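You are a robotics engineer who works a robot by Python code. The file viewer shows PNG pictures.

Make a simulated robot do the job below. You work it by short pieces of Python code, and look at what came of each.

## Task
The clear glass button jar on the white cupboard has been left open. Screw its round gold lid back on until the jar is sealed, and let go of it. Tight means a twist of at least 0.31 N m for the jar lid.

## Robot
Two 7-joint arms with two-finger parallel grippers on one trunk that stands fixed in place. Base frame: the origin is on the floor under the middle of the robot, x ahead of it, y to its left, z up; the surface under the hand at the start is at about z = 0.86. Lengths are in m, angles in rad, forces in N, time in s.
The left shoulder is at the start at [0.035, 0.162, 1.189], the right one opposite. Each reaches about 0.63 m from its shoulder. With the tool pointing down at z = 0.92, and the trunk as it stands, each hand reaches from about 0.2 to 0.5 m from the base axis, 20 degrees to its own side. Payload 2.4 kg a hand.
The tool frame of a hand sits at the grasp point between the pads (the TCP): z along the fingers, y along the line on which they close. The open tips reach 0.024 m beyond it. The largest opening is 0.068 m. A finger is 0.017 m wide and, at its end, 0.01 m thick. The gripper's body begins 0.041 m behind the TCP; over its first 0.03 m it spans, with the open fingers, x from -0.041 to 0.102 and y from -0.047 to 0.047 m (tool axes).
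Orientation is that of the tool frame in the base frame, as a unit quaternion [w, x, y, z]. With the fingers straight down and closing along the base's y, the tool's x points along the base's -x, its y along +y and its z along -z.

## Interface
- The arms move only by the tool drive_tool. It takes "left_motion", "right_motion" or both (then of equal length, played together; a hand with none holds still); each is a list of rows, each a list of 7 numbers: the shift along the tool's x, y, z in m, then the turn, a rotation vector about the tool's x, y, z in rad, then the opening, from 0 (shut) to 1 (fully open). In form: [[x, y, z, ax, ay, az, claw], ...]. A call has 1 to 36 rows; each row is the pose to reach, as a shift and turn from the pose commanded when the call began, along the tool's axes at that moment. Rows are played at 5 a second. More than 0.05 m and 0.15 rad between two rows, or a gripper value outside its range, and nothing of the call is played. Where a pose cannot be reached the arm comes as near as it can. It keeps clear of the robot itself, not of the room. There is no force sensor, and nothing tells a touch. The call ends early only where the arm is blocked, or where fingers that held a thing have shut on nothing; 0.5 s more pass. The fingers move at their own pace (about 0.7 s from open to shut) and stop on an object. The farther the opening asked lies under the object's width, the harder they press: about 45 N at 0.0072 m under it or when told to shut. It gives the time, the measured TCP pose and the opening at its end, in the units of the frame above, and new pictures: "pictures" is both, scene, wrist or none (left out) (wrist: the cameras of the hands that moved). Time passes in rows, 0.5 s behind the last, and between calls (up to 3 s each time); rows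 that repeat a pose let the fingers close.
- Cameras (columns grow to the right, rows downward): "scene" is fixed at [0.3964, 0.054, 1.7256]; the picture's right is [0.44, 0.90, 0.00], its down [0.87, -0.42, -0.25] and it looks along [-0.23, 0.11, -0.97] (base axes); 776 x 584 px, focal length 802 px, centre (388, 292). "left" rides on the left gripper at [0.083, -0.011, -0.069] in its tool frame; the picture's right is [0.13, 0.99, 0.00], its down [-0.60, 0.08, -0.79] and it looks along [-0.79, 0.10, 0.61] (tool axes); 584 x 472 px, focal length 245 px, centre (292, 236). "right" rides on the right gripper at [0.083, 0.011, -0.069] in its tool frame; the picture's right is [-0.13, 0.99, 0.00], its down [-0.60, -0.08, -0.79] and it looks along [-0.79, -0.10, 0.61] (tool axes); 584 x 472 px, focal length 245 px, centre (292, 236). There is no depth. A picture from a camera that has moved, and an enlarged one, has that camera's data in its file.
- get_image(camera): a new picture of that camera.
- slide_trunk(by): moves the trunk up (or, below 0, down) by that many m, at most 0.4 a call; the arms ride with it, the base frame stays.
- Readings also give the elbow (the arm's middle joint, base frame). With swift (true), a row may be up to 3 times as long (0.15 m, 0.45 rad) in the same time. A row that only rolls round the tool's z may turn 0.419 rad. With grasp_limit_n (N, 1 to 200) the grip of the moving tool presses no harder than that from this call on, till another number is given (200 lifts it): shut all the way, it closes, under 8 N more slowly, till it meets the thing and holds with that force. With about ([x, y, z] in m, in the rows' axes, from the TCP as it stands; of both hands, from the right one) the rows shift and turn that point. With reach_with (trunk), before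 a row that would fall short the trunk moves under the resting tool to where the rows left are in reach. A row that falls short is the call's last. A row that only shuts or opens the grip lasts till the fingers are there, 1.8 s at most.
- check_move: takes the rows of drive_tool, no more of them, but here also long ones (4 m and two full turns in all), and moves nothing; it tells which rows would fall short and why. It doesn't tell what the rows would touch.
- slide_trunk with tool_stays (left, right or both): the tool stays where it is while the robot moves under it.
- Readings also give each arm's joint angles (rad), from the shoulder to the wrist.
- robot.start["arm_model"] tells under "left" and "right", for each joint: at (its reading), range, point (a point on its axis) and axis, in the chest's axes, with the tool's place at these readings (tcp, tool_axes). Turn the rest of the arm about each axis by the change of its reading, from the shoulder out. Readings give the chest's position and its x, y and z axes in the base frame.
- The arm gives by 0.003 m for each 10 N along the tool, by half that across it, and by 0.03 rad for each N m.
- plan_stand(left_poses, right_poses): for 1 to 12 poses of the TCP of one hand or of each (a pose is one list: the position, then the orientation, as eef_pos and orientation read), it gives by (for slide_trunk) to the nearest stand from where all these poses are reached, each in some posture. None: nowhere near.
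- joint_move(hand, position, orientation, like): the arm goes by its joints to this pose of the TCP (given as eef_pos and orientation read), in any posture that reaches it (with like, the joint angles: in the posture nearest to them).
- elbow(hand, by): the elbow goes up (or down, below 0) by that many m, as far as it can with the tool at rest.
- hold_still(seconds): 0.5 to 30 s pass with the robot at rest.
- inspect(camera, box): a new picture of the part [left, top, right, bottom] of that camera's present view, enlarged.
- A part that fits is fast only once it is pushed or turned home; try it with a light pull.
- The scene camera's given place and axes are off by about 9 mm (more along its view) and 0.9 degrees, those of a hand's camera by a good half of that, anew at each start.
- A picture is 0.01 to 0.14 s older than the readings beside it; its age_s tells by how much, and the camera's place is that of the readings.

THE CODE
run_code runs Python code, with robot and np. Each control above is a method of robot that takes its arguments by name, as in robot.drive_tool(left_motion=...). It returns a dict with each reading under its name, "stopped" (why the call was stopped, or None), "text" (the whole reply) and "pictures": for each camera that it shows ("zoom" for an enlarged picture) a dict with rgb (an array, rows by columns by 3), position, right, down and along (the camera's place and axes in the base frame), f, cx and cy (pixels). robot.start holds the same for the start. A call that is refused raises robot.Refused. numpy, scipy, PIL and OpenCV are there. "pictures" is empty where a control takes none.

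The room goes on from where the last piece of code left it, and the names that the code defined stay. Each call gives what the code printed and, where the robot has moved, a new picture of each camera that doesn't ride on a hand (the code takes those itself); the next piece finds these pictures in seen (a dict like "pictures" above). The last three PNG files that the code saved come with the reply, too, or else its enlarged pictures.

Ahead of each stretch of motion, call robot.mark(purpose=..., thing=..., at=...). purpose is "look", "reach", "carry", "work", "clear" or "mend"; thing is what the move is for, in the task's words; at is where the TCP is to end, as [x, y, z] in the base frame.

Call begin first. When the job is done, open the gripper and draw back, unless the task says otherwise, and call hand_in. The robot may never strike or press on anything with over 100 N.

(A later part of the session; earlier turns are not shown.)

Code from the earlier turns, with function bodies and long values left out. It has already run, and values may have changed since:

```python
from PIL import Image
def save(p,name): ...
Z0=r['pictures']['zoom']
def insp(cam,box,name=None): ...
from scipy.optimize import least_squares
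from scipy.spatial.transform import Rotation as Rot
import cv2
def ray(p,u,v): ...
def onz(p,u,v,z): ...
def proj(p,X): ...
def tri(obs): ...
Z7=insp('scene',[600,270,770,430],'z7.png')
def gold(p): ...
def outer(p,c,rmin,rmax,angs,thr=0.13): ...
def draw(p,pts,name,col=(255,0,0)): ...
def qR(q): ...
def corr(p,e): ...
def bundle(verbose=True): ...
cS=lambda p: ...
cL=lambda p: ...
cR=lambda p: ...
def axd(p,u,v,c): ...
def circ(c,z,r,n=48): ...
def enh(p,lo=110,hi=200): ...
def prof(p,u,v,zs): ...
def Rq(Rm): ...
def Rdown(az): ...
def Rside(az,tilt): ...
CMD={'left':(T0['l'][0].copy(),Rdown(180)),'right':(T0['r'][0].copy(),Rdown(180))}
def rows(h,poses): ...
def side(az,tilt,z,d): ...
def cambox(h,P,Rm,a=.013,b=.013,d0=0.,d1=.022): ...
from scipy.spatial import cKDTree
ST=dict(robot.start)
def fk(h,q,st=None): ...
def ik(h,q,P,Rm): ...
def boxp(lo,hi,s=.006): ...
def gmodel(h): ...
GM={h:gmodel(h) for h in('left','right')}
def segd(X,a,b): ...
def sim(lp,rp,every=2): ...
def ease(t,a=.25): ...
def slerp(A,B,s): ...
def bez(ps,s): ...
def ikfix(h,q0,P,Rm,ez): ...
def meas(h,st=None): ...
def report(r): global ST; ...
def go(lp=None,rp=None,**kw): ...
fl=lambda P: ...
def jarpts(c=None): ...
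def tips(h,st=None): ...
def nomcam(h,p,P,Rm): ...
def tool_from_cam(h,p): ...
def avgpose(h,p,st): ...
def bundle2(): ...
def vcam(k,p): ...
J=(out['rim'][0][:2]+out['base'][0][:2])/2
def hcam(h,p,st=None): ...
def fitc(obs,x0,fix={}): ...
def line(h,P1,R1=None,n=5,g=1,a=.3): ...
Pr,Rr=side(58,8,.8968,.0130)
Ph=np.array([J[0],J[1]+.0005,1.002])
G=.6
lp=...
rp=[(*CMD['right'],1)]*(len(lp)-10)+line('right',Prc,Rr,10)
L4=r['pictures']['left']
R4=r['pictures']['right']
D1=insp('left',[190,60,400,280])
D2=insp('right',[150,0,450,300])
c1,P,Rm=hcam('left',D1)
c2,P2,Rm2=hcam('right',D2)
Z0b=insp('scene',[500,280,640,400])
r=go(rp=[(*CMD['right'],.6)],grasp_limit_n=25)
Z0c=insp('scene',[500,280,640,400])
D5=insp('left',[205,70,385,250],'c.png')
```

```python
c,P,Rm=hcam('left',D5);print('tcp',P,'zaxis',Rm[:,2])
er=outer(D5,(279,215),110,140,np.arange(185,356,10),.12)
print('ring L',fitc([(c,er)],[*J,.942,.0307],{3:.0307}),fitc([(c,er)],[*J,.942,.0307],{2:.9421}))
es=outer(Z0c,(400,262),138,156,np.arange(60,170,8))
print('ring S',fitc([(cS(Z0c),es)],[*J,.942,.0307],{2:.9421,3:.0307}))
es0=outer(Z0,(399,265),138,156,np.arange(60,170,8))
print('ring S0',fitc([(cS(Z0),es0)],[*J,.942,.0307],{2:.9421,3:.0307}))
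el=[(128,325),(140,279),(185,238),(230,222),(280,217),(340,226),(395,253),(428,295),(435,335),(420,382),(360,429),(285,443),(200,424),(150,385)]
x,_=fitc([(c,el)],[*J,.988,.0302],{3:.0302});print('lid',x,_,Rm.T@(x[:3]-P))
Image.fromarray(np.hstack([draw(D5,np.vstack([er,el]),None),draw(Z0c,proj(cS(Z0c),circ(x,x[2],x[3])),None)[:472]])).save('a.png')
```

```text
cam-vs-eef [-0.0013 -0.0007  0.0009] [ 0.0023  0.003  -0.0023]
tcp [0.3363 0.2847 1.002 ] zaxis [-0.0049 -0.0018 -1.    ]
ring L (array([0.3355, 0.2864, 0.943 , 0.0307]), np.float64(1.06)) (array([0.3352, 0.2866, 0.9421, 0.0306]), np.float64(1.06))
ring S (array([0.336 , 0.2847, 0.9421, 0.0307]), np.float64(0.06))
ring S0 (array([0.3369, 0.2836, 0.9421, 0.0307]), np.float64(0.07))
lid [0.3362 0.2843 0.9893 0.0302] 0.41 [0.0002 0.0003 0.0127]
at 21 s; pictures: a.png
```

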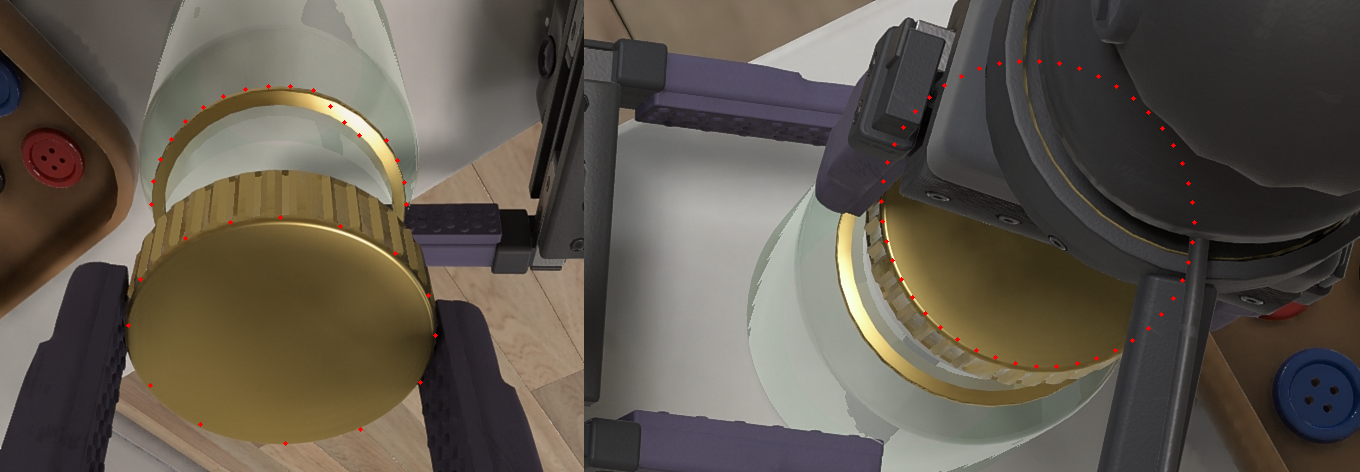

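```python
J2=np.array([.3359,.2851]);XY=CMD['left'][0][:2]+[-.0005,.0007]
robot.mark(purpose='carry',thing='gold jar lid',at=fl([*XY,.976]))
r=go(line('left',[*XY,.976],n=6,g=G,a=.4))
def look3():
    global Dl,Dr,Ds
    Dl=insp('left',[190,70,400,260]);Dr=insp('right',[140,0,450,250]);Ds=insp('scene',[500,280,640,400])
    Image.fromarray(np.hstack([Dl['rgb'],Dr['rgb'],Ds['rgb'][50:522,100:650]]).astype(np.uint8)).save('a.png')
    for h,p in (('left',Dl),('right',Dr)):
        P,Rm=tool_from_cam(h[0],p);p2,r2,_,_=fk(h,ST[h+'_joint angles'])
        print(h,'by cam',P,Rot.from_matrix(Rm@CMD[h][1].T).as_rotvec(),'by fk',p2,Rot.from_matrix(r2@CMD[h][1].T).as_rotvec())
look3()
```

```text
t 22.0 stopped None
left [0.3348 0.2855 0.9771] dP [-0.0018  0.0005  0.0011] dR [-0.0029  0.0034 -0.0031] gap 0.0605 q [1.611, 1.241, -1.73, 1.819, 1.518, -1.398, 2.937] el [0.1373, 0.3799, 1.1834]
right [0.3172 0.2538 0.8995] dP [-0.0013 -0.0009 -0.0006] dR [ 0.0022 -0.004   0.0033] gap 0.0647 q [0.887, -0.246, -1.909, 1.005, -1.084, -0.569, -0.942] el [0.1916, -0.0811, 1.0291]
left by cam [0.3361 0.2848 0.9766] [-0.002   0.0036 -0.0035] by fk [0.3333 0.2821 0.9774] [ 0.0005 -0.0014 -0.0022]
right by cam [0.3176 0.2549 0.8995] [ 0.0011 -0.0026  0.0035] by fk [0.3146 0.2513 0.8997] [ 0.0036 -0.008   0.0034]
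at 22 s; pictures: scene, a.png
```

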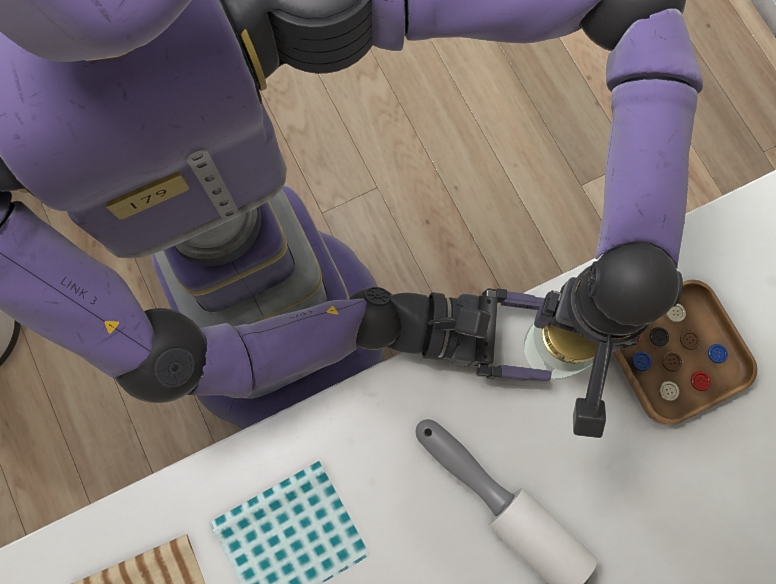

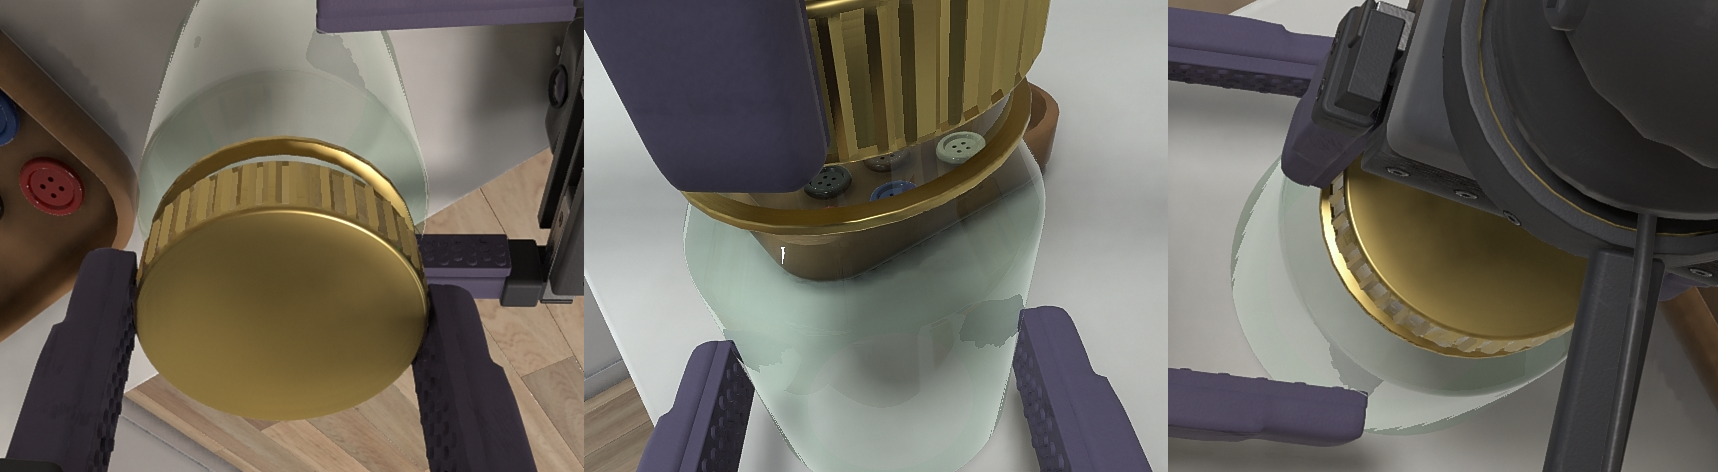

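```python
robot.mark(purpose='work',thing='gold jar lid',at=fl([*XY,.9715]))
r=go(line('left',[*XY,.9715],n=2,g=G,a=.4));look3()
```

```text
t 22.5 stopped None
left [0.3346 0.2852 0.977 ] dP [-0.002   0.0002  0.0055] dR [ 0.0018 -0.0008 -0.0005] gap 0.0605 q [1.607, 1.241, -1.73, 1.817, 1.515, -1.395, 2.937] el [0.1373, 0.3799, 1.1834]
right [0.317  0.2536 0.8994] dP [-0.0015 -0.0011 -0.0007] dR [ 0.0014 -0.0029  0.0001] gap 0.0647 q [0.885, -0.251, -1.909, 0.997, -1.086, -0.565, -0.937] el [0.1976, -0.0783, 1.0313]
left by cam [0.3354 0.2844 0.9774] [ 0.0009  0.0006 -0.0013] by fk [0.3325 0.2828 0.978 ] [ 0.0024 -0.0026 -0.0008]
right by cam [0.3174 0.2547 0.8994] [-0.     -0.0019  0.0021] by fk [0.3135 0.2525 0.9009] [ 0.0038 -0.0056  0.0045]
at 23 s; pictures: scene, a.png
```

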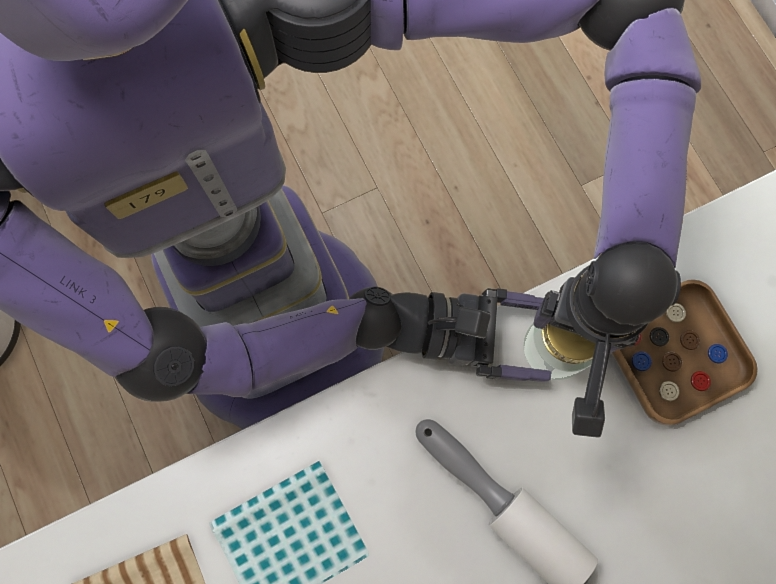

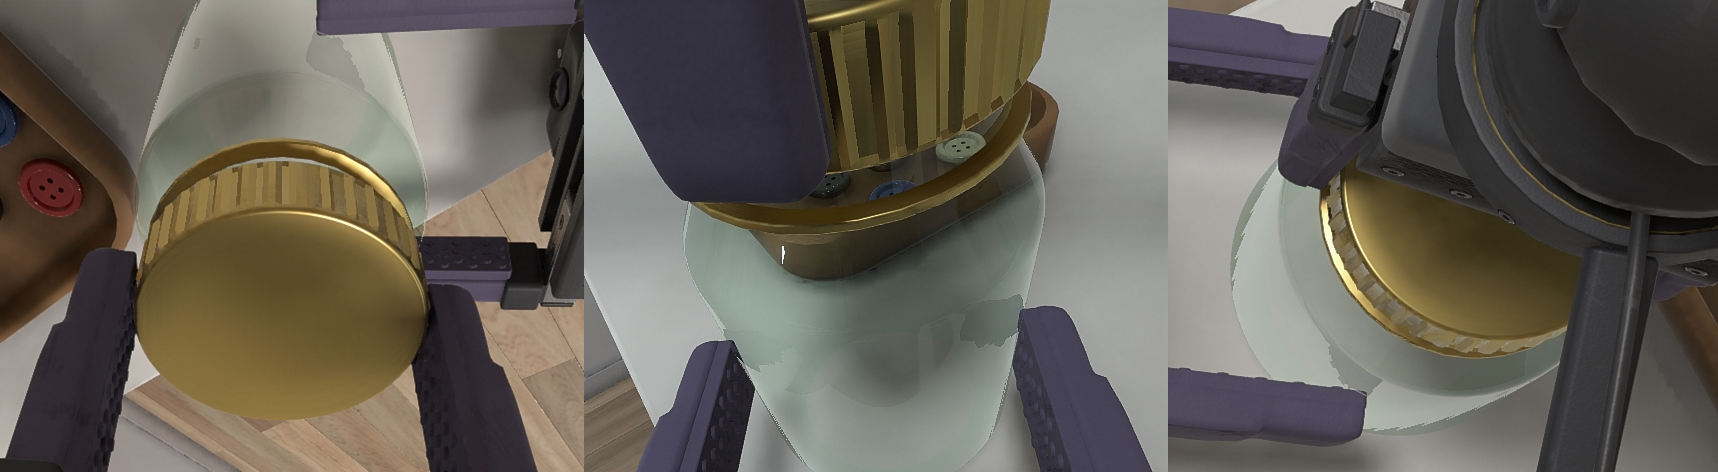

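```python
def turn(a0,a1,z0,z1,n,g,a=.12):
    return [(np.array([*XY,z0+(z1-z0)*ease(i/n,a)]),Rdown(a0+(a1-a0)*ease(i/n,a)),g) for i in range(1,n+1)]
lp=turn(315,85,.9745,.9725,31,G)
rpp=[(*CMD['right'],1)]*len(lp)
B=meas('right')[0]+GM['right']@CMD['right'][1].T;tB=cKDTree(B);print('min clear',min(tB.query(l[0]+[0,0,.002]+GM['left']@l[1].T)[0].min() for l in lp))
ck=robot.check_move(left_motion=rows('left',lp))['text'];print(ck)
if ck.startswith('every'):
    robot.mark(purpose='work',thing='gold jar lid',at=fl(lp[-1][0]))
    r=go(lp);look3()
```

```text
min clear 0.014895263433263849
every row is in reach
t 29.0 stopped None
left [0.3363 0.2848 0.9739] dP [-0.0003 -0.0002  0.0014] dR [-0.0028  0.0001  0.001 ] gap 0.0605 q [1.676, 1.241, -1.81, 1.826, 1.529, -1.372, -1.072] el [0.1351, 0.3801, 1.1857]
right [0.3167 0.2536 0.8994] dP [-0.0018 -0.0011 -0.0007] dR [ 0.0025 -0.0023 -0.0012] gap 0.0647 q [0.902, -0.248, -1.927, 1.023, -1.044, -0.588, -0.96] el [0.1986, -0.0812, 1.0303]
left by cam [0.3349 0.2851 0.9744] [-0.0028 -0.0016 -0.0014] by fk [0.3323 0.2829 0.9768] [ 0.0022 -0.005  -0.0016]
right by cam [0.3166 0.2546 0.8996] [-0.0011 -0.0022 -0.0006] by fk [0.3129 0.2526 0.9014] [ 0.0033 -0.0072  0.0002]
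at 29 s; pictures: scene, a.png
```

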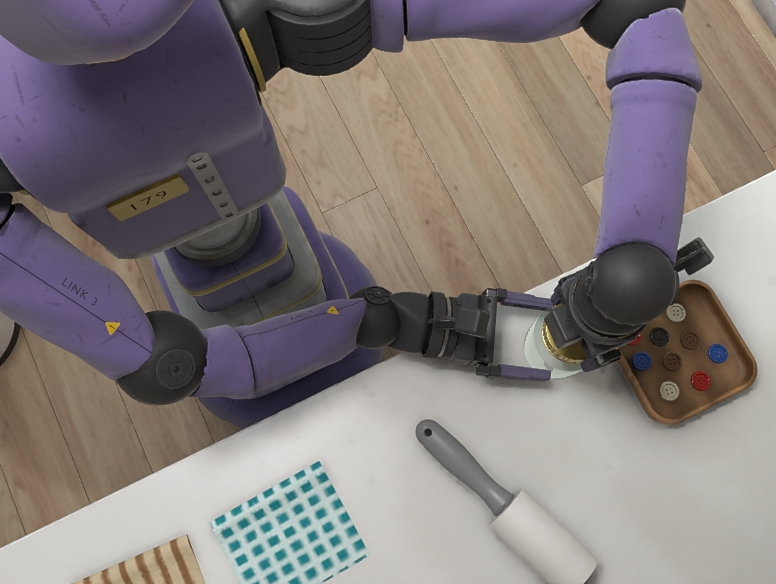

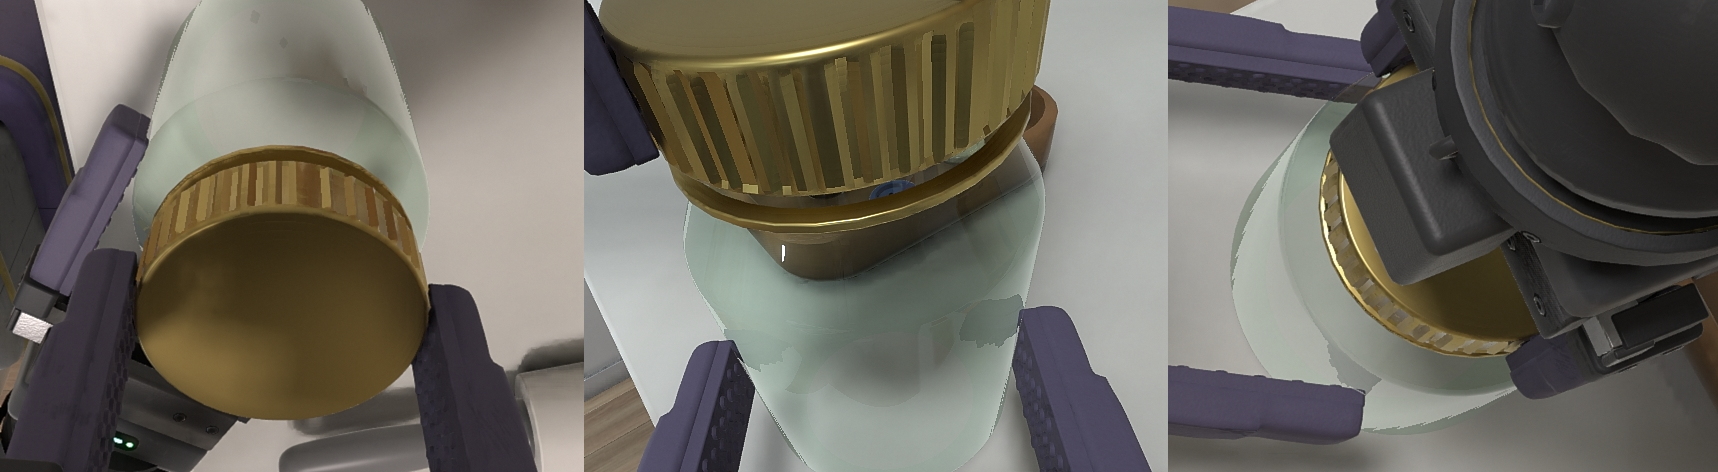

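```python
H=[(85,Dl,Dr,Ds)]
lp=turn(85,-20,.9725,.9713,16,G,.2)
ck=robot.check_move(left_motion=rows('left',lp))['text'];print(ck)
if ck.startswith('every'):
    robot.mark(purpose='work',thing='gold jar lid',at=fl(lp[-1][0]))
    r=go(lp);look3();H.append((-20,Dl,Dr,Ds));print([l for l in r['text'].split('\n') if 'allow' in l])
    def cmp():
        a=np.vstack([cv2.resize(np.asarray(h[1]['rgb'])[130:300,100:470],None,fx=2,fy=2,interpolation=cv2.INTER_CUBIC) for h in H[-2:]])
        b=np.vstack([cv2.resize(np.asarray(h[2]['rgb'])[90:260,70:470],None,fx=2,fy=2,interpolation=cv2.INTER_CUBIC) for h in H[-2:]])
        Image.fromarray(np.hstack([a,b]).astype(np.uint8)).save('b.png')
    cmp()
```

```text
every row is in reach
t 33.2 stopped stopped in row 15 (right hand): the held thing left the tool; the commanded pose is now the measured one
left [0.3392 0.291  0.975 ] dP [0.0026 0.006  0.0037] dR [ 0.0226 -0.0101  0.0661] gap 0.0601 q [1.641, 1.241, -1.765, 1.82, 1.496, -1.393, -2.833] el [0.1351, 0.3801, 1.1857]
right [0.3166 0.2493 0.8966] dP [-0.0019 -0.0054 -0.0035] dR [-0.0054  0.0083 -0.0307] gap 0.0411 q [0.887, -0.234, -1.922, 1.038, -1.019, -0.611, -0.99] el [0.196, -0.0797, 1.0307]
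time: 33.2
left_eef_pos: [0.3392, 0.291, 0.975]
left_orientation: [-0.012, 0.99, -0.141, 0.003]
left_finger_gap: 0.0601
left_joint angles: [1.641, 1.241, -1.765, 1.82, 1.496, -1.393, -2.833]
left_elbow: [0.1351, 0.3801, 1.1857]
right_eef_pos: [0.3166, 0.2493, 0.8966]
right_orientation: [-0.309, 0.669, 0.356, 0.575]
right_finger_gap: 0.0411
right_joint angles: [0.887, -0.234, -1.922, 1.038, -1.019, -0.611, -0.99]
right_elbow: [0.196, -0.0797, 1.0307]
left joints allow a turn about the tool's z of: [0.175, -5.76]
trunk travel left (down, up): [-0.404, 0.446]
chest position: [0.0192, 0.0036, 1.1899]
chest axes: [[0.9978, -0.0002, -0.066], [0.0, 1.0, -0.003], [0.066, 0.003, 0.9978]]
stopped in row 15 (right hand): the held thing left the tool; the commanded pose is now the measured one
left by cam [0.3375 0.2909 0.9761] [ 0.0248 -0.0082  0.0682] by fk [0.3342 0.2879 0.9777] [ 0.0262 -0.0146  0.0696]
right by cam [0.3164 0.2503 0.8951] [-0.0058  0.0073 -0.027 ] by fk [0.3126 0.2476 0.8974] [-0.0008  0.0022 -0.0277]
["left joints allow a turn about the tool's z of: [0.175, -5.76]"]
at 33 s; pictures: scene, a.png, b.png
```

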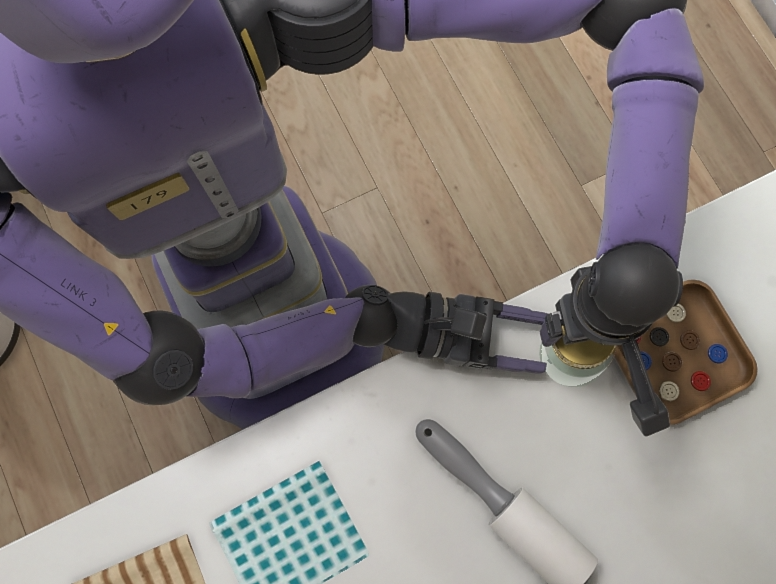

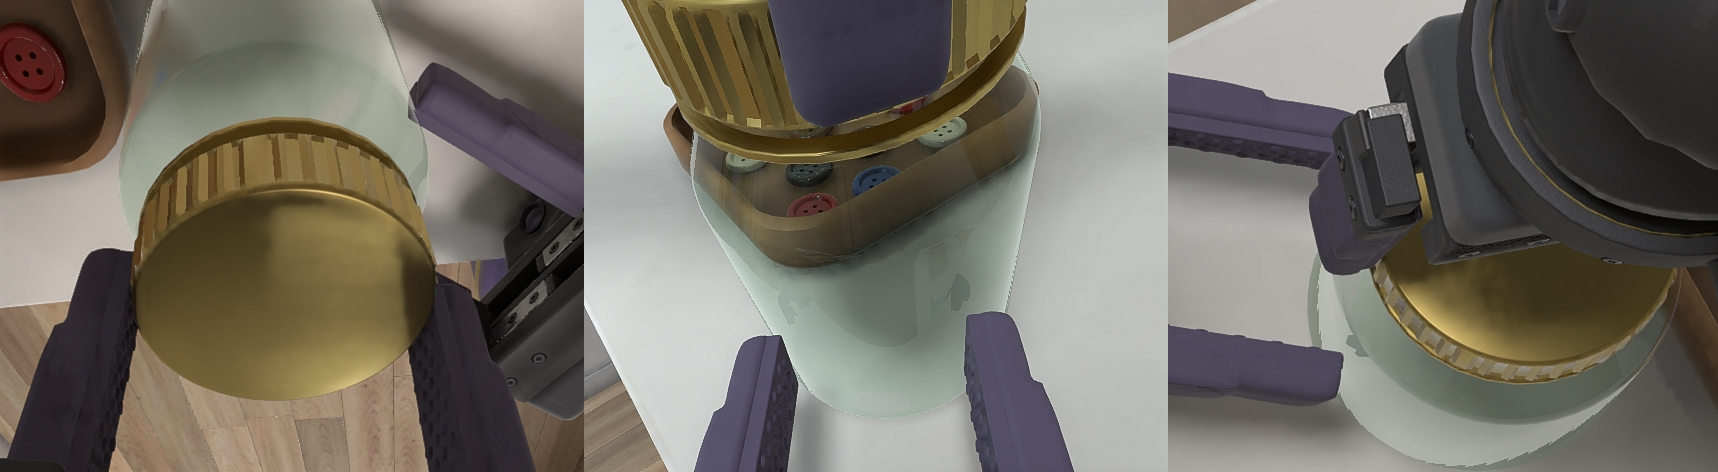

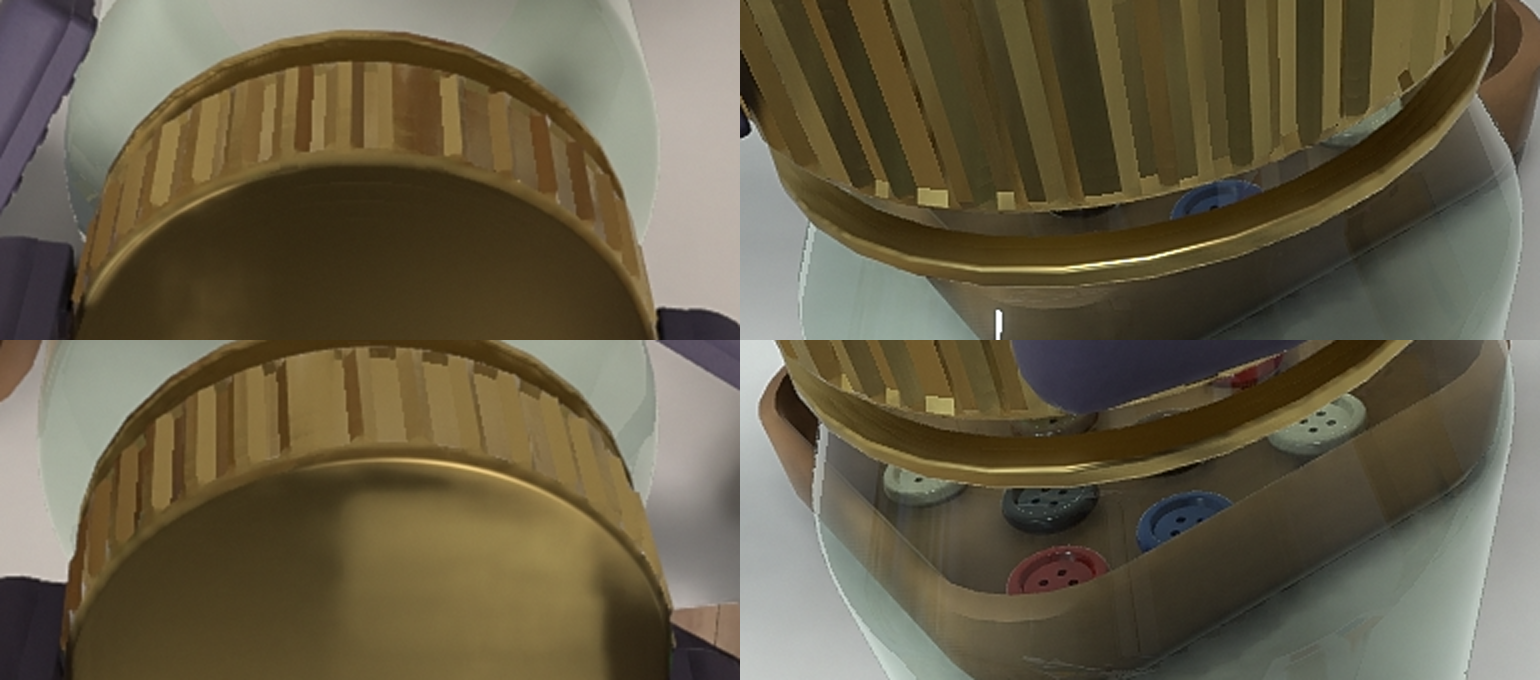

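```python
ST6=dict(ST)
M1=insp('left',[170,20,410,260],'a.png');M2=insp('right',[160,0,430,250],'b.png');M3=insp('scene',[510,290,650,405],'c.png')
cl,Pl,Rl=hcam('left',M1);cr,Pr_,Rr_=hcam('right',M2);print(Pl,Rl[:,2],Pr_)
Z7b=insp('scene',[600,270,770,430])
a=np.asarray(Z7['rgb'])[400:584,480:776].astype(np.float32).mean(2);b=np.asarray(Z7b['rgb'])[400:584,480:776].astype(np.float32).mean(2)
print('tray shift px',cv2.phaseCorrelate(a,b))
```

```text
cam-vs-eef [-0.0017 -0.0001  0.0011] [0.0021 0.0019 0.0021]
cam-vs-eef [-0.0002  0.001  -0.0015] [-0.0004 -0.001   0.0037]
[0.3384 0.2909 0.9756] [ 0.0083  0.024  -0.9997] [0.3165 0.2498 0.8959]
tray shift px ((0.008316908177533833, -0.01813503237330849), 0.9559429876009623)
at 33 s; pictures: a.png, b.png, c.png
```

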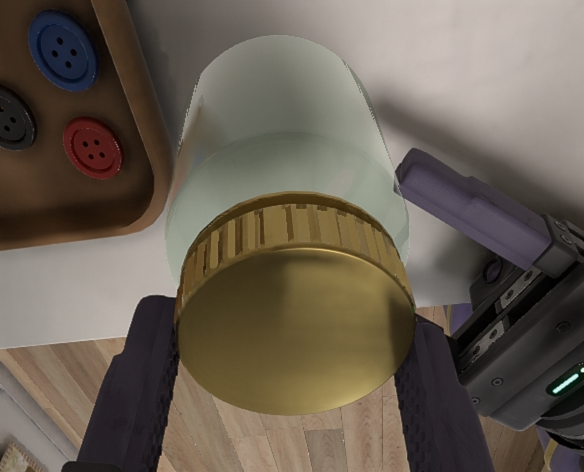

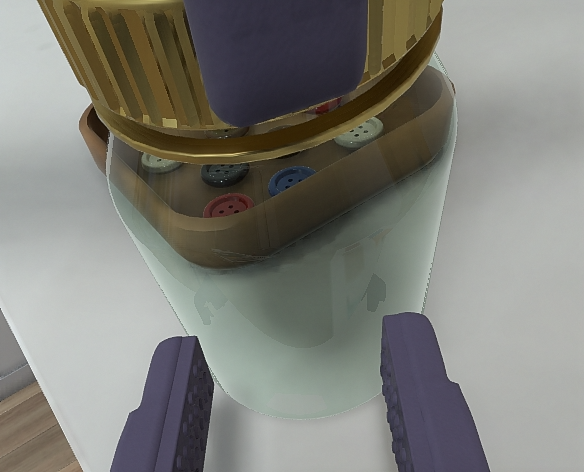

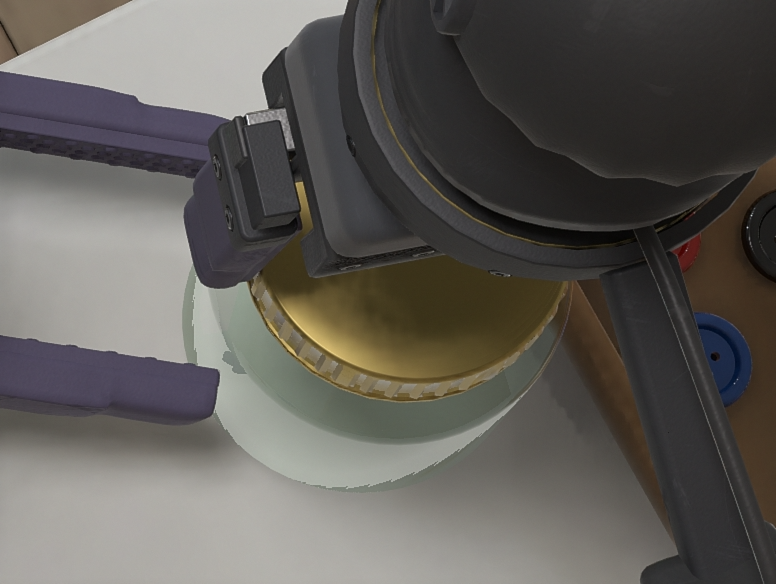

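```python
def fitjar(obs,x0):
    HR={'base':(.0022,.0359),'ring':(.0821,.0307),'lid':(None,.0302)}
    def f(x):
        n=np.array([x[3],x[4],1.]);n/=np.linalg.norm(n);rr=[]
        for k,q,e in obs:
            for u,v in e:
                o,d=ray(q,u,v)
                if k=='side':
                    m=np.cross(d,n);rr.append(abs((o-x[:3])@m)/np.linalg.norm(m)-.0358);continue
                h,rad=HR[k];C=x[:3]+n*(x[5] if h is None else h);X=o+d*((C-o)@n)/(d@n);rr.append((np.linalg.norm(X-C)-rad)*abs(d@n))
        return np.r_[np.array(rr)*1000,(x[5]-.101)*100]
    s=least_squares(f,x0,x_scale=.01);return s.x,round(np.std(s.fun),2)
obs=[('base',cl,[(280,35),(240,43),(210,63),(320,42),(343,58)]),('side',cl,[(186,120),(172,190),(372,110),(392,175)]),
('ring',cl,[(292,191),(250,197),(340,199),(215,218),(380,226)]),
('lid',cl,[(176,325),(200,276),(245,250),(300,243),(360,257),(400,288),(414,328),(390,378),(340,408),(295,414),(235,402),(195,372)]),
('base',cr,[(300,419),(255,413),(345,412),(375,397),(225,397)]),('side',cr,[(140,262),(180,328),(447,205),(432,280)]),
('ring',cr,[(228,163),(160,155),(110,130),(300,154),(370,124),(420,78)]),
('base',cS(M3),[(183,320),(350,491),(290,479),(235,440)]),('side',cS(M3),[(495,432),(520,400)]),('ring',cS(M3),[(405,402),(340,389),(285,350),(470,390),(530,350),(255,300)])]
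xj,e=fitjar(obs,[.345,.297,.86,0,0,.101]);print(xj,e,'lid centre',xj[:3]+xj[5]*np.array([xj[3],xj[4],1]))
n=np.array([xj[3],xj[4],1]);print('in tool',Rl.T@(xj[:3]+xj[5]*n-Pl),Rl.T@n)
print('right tips',tips('right'),np.linalg.norm(tips('right')[:,:2]-(xj[:2]+n[:2]*.033),axis=1))
print('right lowest',(Pr_+GM['right']@Rr_.T)[:,2].min())
```

```text
[ 0.3508  0.2974  0.8627 -0.0703 -0.0815  0.1002] 0.66 lid centre [0.3438 0.2892 0.9629]
in tool [0.0057 0.0005 0.0127] [-0.0436  0.0724 -1.0022]
right tips [[0.3134 0.2814 0.901 ]
 [0.3475 0.2586 0.9009]
 [0.312  0.2795 0.8852]
 [0.3462 0.2567 0.8851]] [0.0375 0.0361 0.0395 0.0381]
right lowest 0.8599487465302171
at 33 s; pictures: none, as the robot has not moved
```

```python
CMD['left']=(Pl,Rl);CMD['right']=(Pr_,Rr_)
Pt=np.array([Pr_[0]-.0005,Pr_[1]-.001,.9003])
robot.mark(purpose='mend',thing='button jar',at=fl(Pt))
rp=line('right',Pt,Rside(58,8),n=4);rp=[(p,R_,g) for (p,R_,_),g in zip(rp,(.7,.8,.9,1))]
r=go(rp=rp)
M1=insp('left',[170,20,410,260],'a.png');M2=insp('right',[160,0,430,250],'b.png');M3=insp('scene',[510,290,650,405],'c.png')
cl,Pl,Rl=hcam('left',M1);cr,Pr_,Rr_=hcam('right',M2);print(Pl,Rl[:,2],Pr_)
```

```text
t 34.5 stopped None
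left [0.339  0.2893 0.9759] dP [ 0.0006 -0.0016  0.0003] dR [-0.0028  0.0013  0.0029] gap 0.0601 q [1.639, 1.241, -1.766, 1.822, 1.497, -1.393, -2.831] el [0.1351, 0.3801, 1.1857]
right [0.3158 0.2482 0.9016] dP [-0.0002 -0.0006  0.0013] dR [ 0.0029 -0.0018  0.0076] gap 0.0675 q [0.906, -0.216, -1.925, 1.065, -1.047, -0.592, -0.965] el [0.2012, -0.0878, 1.0328]
cam-vs-eef [-0.0011 -0.0011  0.0005] [ 0.0018  0.0012 -0.0009]
cam-vs-eef [ 0.0006  0.0005 -0.0003] [-0.0001  0.0002 -0.0013]
[0.3384 0.2888 0.9762] [ 0.0064  0.0221 -0.9997] [0.3161 0.2484 0.9014]
at 34 s; pictures: scene, a.png, b.png, c.png
```

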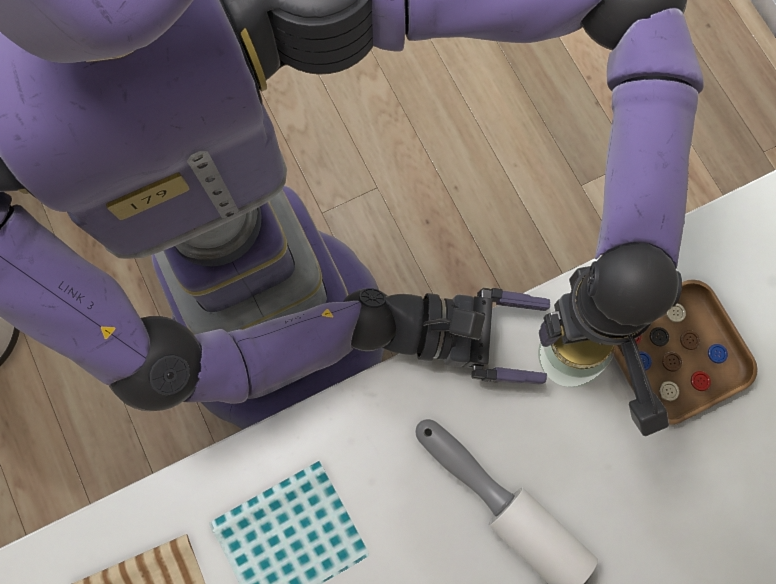

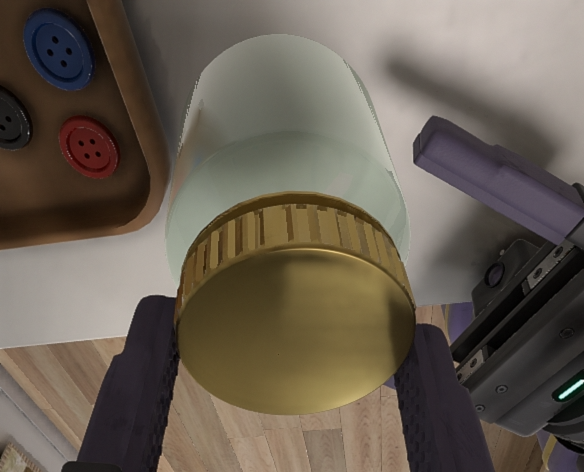

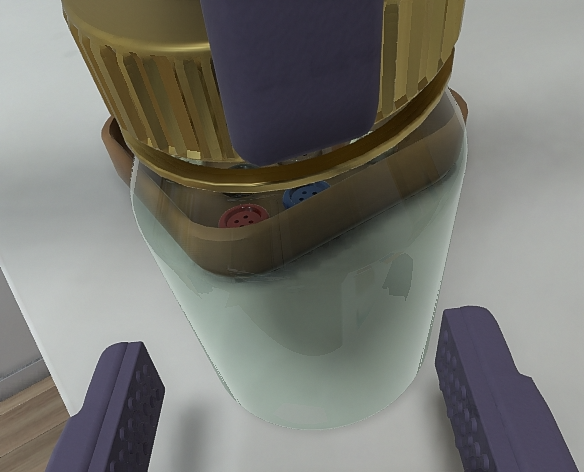

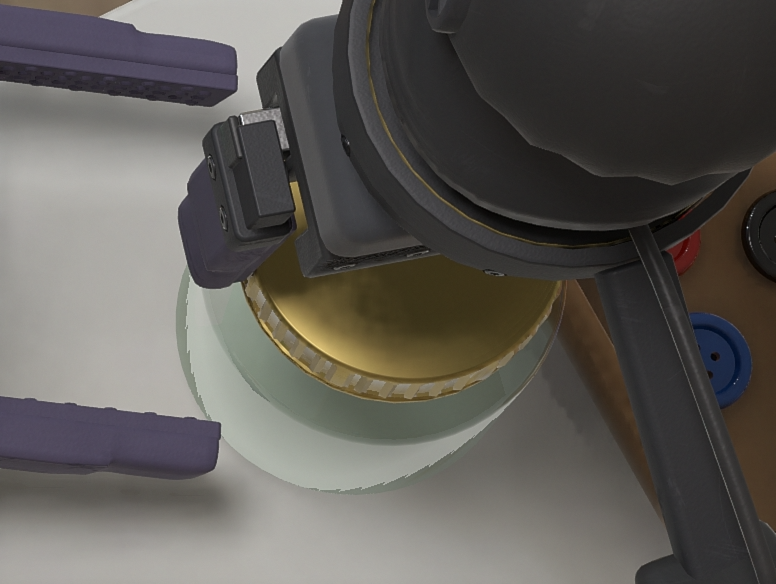

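```python
obs=[('base',cl,[(280,34),(240,42),(210,62),(320,41),(343,57)]),('side',cl,[(186,120),(172,190),(372,110),(392,175)]),
('ring',cl,[(292,191),(250,197),(340,199),(215,218),(380,226)]),
('lid',cl,[(176,325),(200,276),(245,250),(300,243),(360,257),(400,288),(414,328),(390,378),(340,408),(295,414),(235,402),(195,372)]),
('base',cr,[(320,430),(280,426),(250,413),(370,420),(405,394)]),('side',cr,[(165,280),(215,366),(453,225),(430,320)]),
('ring',cr,[(240,192),(190,186),(150,170),(320,179),(390,143),(435,103)]),
('base',cS(M3),[(177,330),(350,494),(290,484),(230,446)]),('side',cS(M3),[(490,435),(520,395)]),('ring',cS(M3),[(400,403),(335,390),(280,351),(465,391),(525,351),(250,301)])]
xj,e=fitjar(obs,xj);n=np.array([xj[3],xj[4],1]);n/=np.linalg.norm(n);print(xj,e,'in tool',Rl.T@(xj[:3]+xj[5]*n-Pl),Rl.T@n)
def hcyl(q,u,v,C,n,rad):
    o,d=ray(q,u,v);a=d-n*(d@n);b=(o-C)-n*((o-C)@n);t=(-a@b-np.sqrt((a@b)**2-(a@a)*(b@b-rad**2)))/(a@a);return (o+t*d-C)@n
q=cR(H[0][2]);C=np.array([*J2,.86]);up=np.array([0,0,1.])
print('315',hcyl(q,276,168,C,up,.0305)-hcyl(q,282,229,C,up,.0307))
print('85',hcyl(q,210,195,C,up,.0305)-hcyl(q,218,233,C,up,.0307))
print('now',hcyl(cr,225,164,xj[:3],n,.0305)-hcyl(cr,232,192,xj[:3],n,.0307))
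a=cv2.resize(np.asarray(H[0][2]['rgb'])[40:250,130:330],None,fx=4,fy=4,interpolation=cv2.INTER_CUBIC);b=cv2.resize(np.asarray(M2['rgb'])[10:220,130:330],None,fx=4,fy=4,interpolation=cv2.INTER_CUBIC)
Image.fromarray(np.hstack([a,b]).astype(np.uint8)).save('a.png')
```

```text
[ 0.3511  0.2951  0.8637 -0.0735 -0.0754  0.0997] 0.55 in tool [ 0.0055 -0.0001  0.0133] [-0.0496  0.0693 -0.9964]
315 0.008080323092617303
85 0.005347778347844279
now 0.0045515556582124556
at 34 s; pictures: a.png
```

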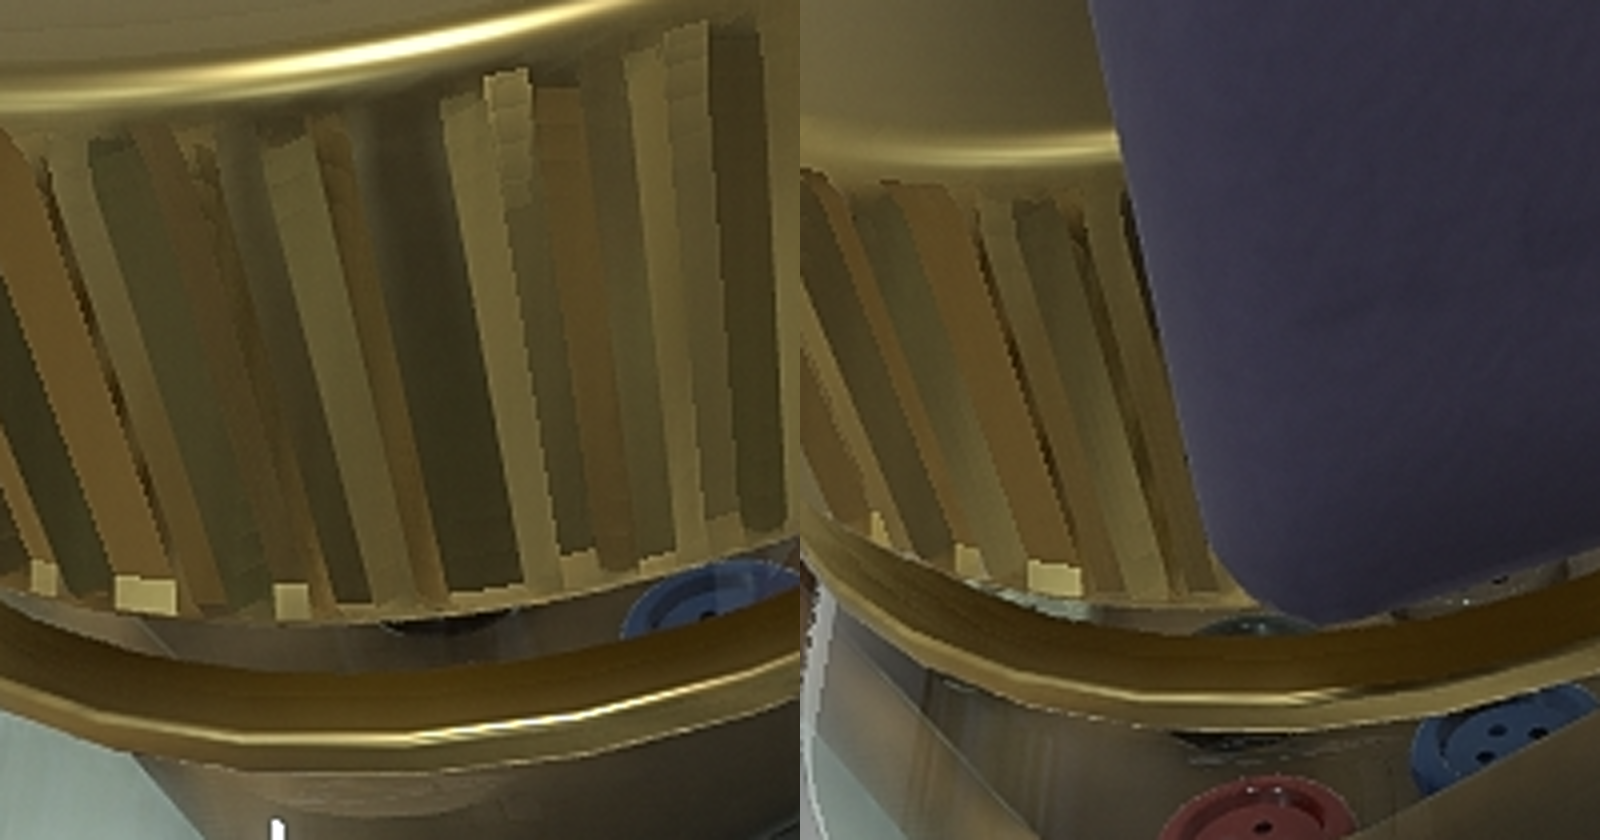

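```python
Jt=np.array([.3385,.2860,.8600]);Bc=xj[:3].copy()
ax=np.cross(n,up);Rup=Rot.from_rotvec(ax/np.linalg.norm(ax)*np.arccos(n@up))
dP=CMD['left'][0]-Pl;dR=CMD['left'][1]@Rl.T
lp=[];N=9
for i in range(1,N+1):
    s=ease(i/N,.3);Rs=(Rot.from_rotvec([0,0,np.radians(35)*s])*Rot.from_rotvec(Rup.as_rotvec()*s)).as_matrix()
    Bs=Bc+(Jt-Bc)*s+[0,0,.004*np.sin(np.pi*i/N)]
    lp.append((Bs+Rs@(Pl-Bc)+dP*(1-.5*s),dR@Rs@Rl,G))
print(lp[-1]);B=Pr_+GM['right']@Rr_.T;tB=cKDTree(B);print('min clear',min(tB.query(l[0]+GM['left']@l[1].T)[0].min() for l in lp))
ck=robot.check_move(left_motion=rows('left',lp))['text'];print(ck)
if ck.startswith('every'):
    robot.mark(purpose='mend',thing='button jar',at=fl(lp[-1][0]))
    r=go(lp)
    M1=insp('left',[170,20,410,260],'a.png');M2=insp('right',[160,0,430,250],'b.png');M3=insp('scene',[510,290,650,405],'c.png')
    cl,Pl,Rl=hcam('left',M1);cr,Pr_,Rr_=hcam('right',M2);print(Pl,Rl[:,2],Pr_)
```

```text
(array([0.3336, 0.2863, 0.9729]), array([[ 0.946 ,  0.3232, -0.0227],
       [ 0.3206, -0.9439, -0.0797],
       [-0.0472,  0.0681, -0.9966]]), 0.6)
min clear 0.04289212811838878
every row is in reach
t 36.5 stopped None
left [0.3338 0.2848 0.9747] dP [ 0.0002 -0.0015  0.0018] dR [-0.0027 -0.002  -0.0005] gap 0.0601 q [1.592, 1.262, -1.716, 1.787, 1.595, -1.37, -2.297] el [0.1338, 0.3793, 1.1816]
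right [0.3155 0.2481 0.902 ] dP [-0.0005 -0.0007  0.0017] dR [ 0.0029 -0.0018  0.0076] gap 0.0675 q [0.906, -0.216, -1.923, 1.066, -1.045, -0.593, -0.969] el [0.2012, -0.0878, 1.0328]
cam-vs-eef [-0.0008 -0.0015 -0.0005] [ 0.0007  0.0006 -0.0016]
cam-vs-eef [ 0.0006  0.0005 -0.0003] [ 0.      0.0001 -0.0013]
[0.3334 0.2841 0.9744] [-0.0212 -0.082  -0.9964] [0.3158 0.2483 0.9019]
at 37 s; pictures: scene, a.png, b.png, c.png
```

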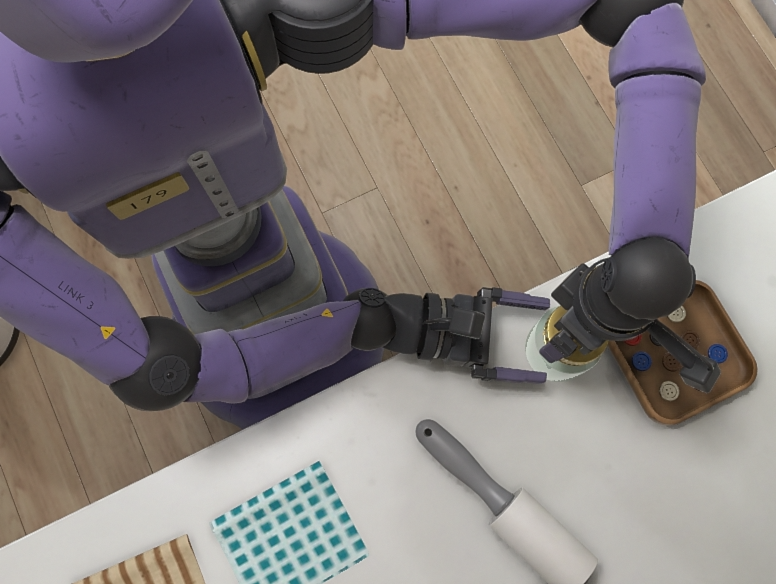

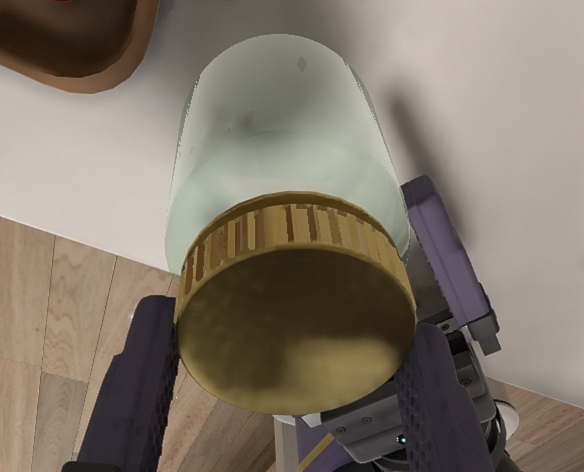

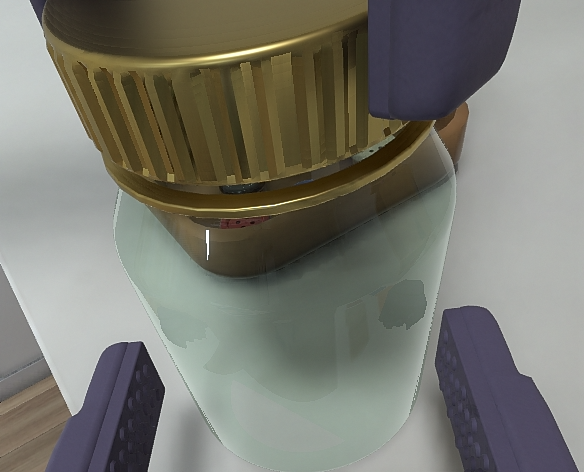

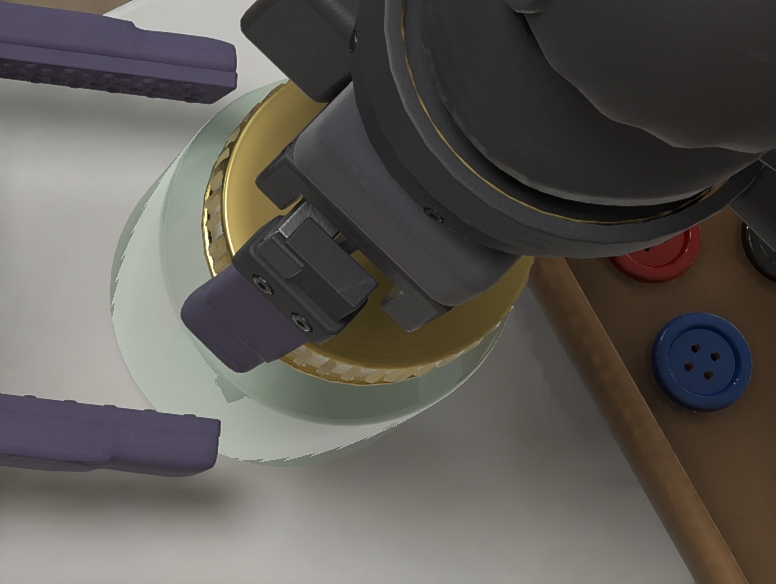

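```python
obs=obs[:4];obs=[(k,cl,e) for k,_,e in obs]+[('base',cr,[(300,471),(250,461),(222,443),(360,460),(395,435)]),('side',cr,[(145,305),(195,398),(445,260),(425,350)]),
('ring',cr,[(225,219),(170,212),(130,195),(300,210),(370,184),(420,150)]),
('base',cS(M3),[(110,295),(280,466),(220,455),(160,415)]),('side',cS(M3),[(160,180),(390,428)]),('ring',cS(M3),[(202,220),(212,165),(245,112),(370,385),(320,377),(440,370),(500,325)])]
xj,e=fitjar(obs,xj);print(xj,e)
print(fitc([(cS(M3),obs[-1][2])],[*J,.942,.0307],{2:.9421}),fitc([(cS(M3),obs[-3][2])],[*J,.862,.0359],{2:.8622,3:.0359}))
```

```text
[ 0.3391  0.2849  0.8615 -0.006  -0.0032  0.0995] 0.71
(array([0.3383, 0.2869, 0.9421, 0.032 ]), np.float64(0.15)) (array([0.3388, 0.2854, 0.8622, 0.0359]), np.float64(0.12))
at 37 s; pictures: none, as the robot has not moved
```

```python
J3=np.array([.339,.2853]);XY=J3+[.0002,.0018]
Pt=np.array([*XY,.9732]);Prt=np.array([.3207,.2559,.8995])
lp=[(*CMD['left'],1)]*2+line('left',Pt,Rdown(20),n=4,g=1)
rp=[(*CMD['right'],1)]*2+line('right',Prt,Rside(58,8),n=4,g=1)
robot.mark(purpose='mend',thing='gold jar lid',at=fl(Pt))
r=go(lp,rp)
def shots():
    global M1,M2,M3,cl,Pl,Rl,cr,Pr_,Rr_
    M1=insp('left',[170,20,410,260]);M2=insp('right',[150,0,440,270]);M3=insp('scene',[510,290,650,405])
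    cl,Pl,Rl=hcam('left',M1);cr,Pr_,Rr_=hcam('right',M2);print(Pl,Rl[:,2],Pr_)
    Image.fromarray(np.hstack([M1['rgb'],M2['rgb'],M3['rgb'][20:492,50:600]]).astype(np.uint8)).save('a.png')
shots()
```

```text
t 38.5 stopped None
left [0.339  0.2859 0.9736] dP [-0.0002 -0.0012  0.0004] dR [-0.0027  0.0036  0.0089] gap 0.068 q [1.597, 1.232, -1.724, 1.805, 1.515, -1.391, -2.206] el [0.1399, 0.3762, 1.1811]
right [0.3213 0.2562 0.9009] dP [0.0006 0.0003 0.0014] dR [ 0.0038 -0.0026  0.0146] gap 0.0676 q [0.908, -0.257, -1.922, 0.99, -1.089, -0.559, -0.908] el [0.1997, -0.0782, 1.0371]
cam-vs-eef [-0.0006 -0.0008 -0.0008] [-0.0002 -0.0002 -0.0015]
cam-vs-eef [ 0.0004 -0.0003  0.0016] [-0.0028 -0.001  -0.0009]
[0.3387 0.2855 0.9732] [-0.0035 -0.0028 -1.    ] [0.3215 0.2561 0.9017]
at 38 s; pictures: scene, a.png
```

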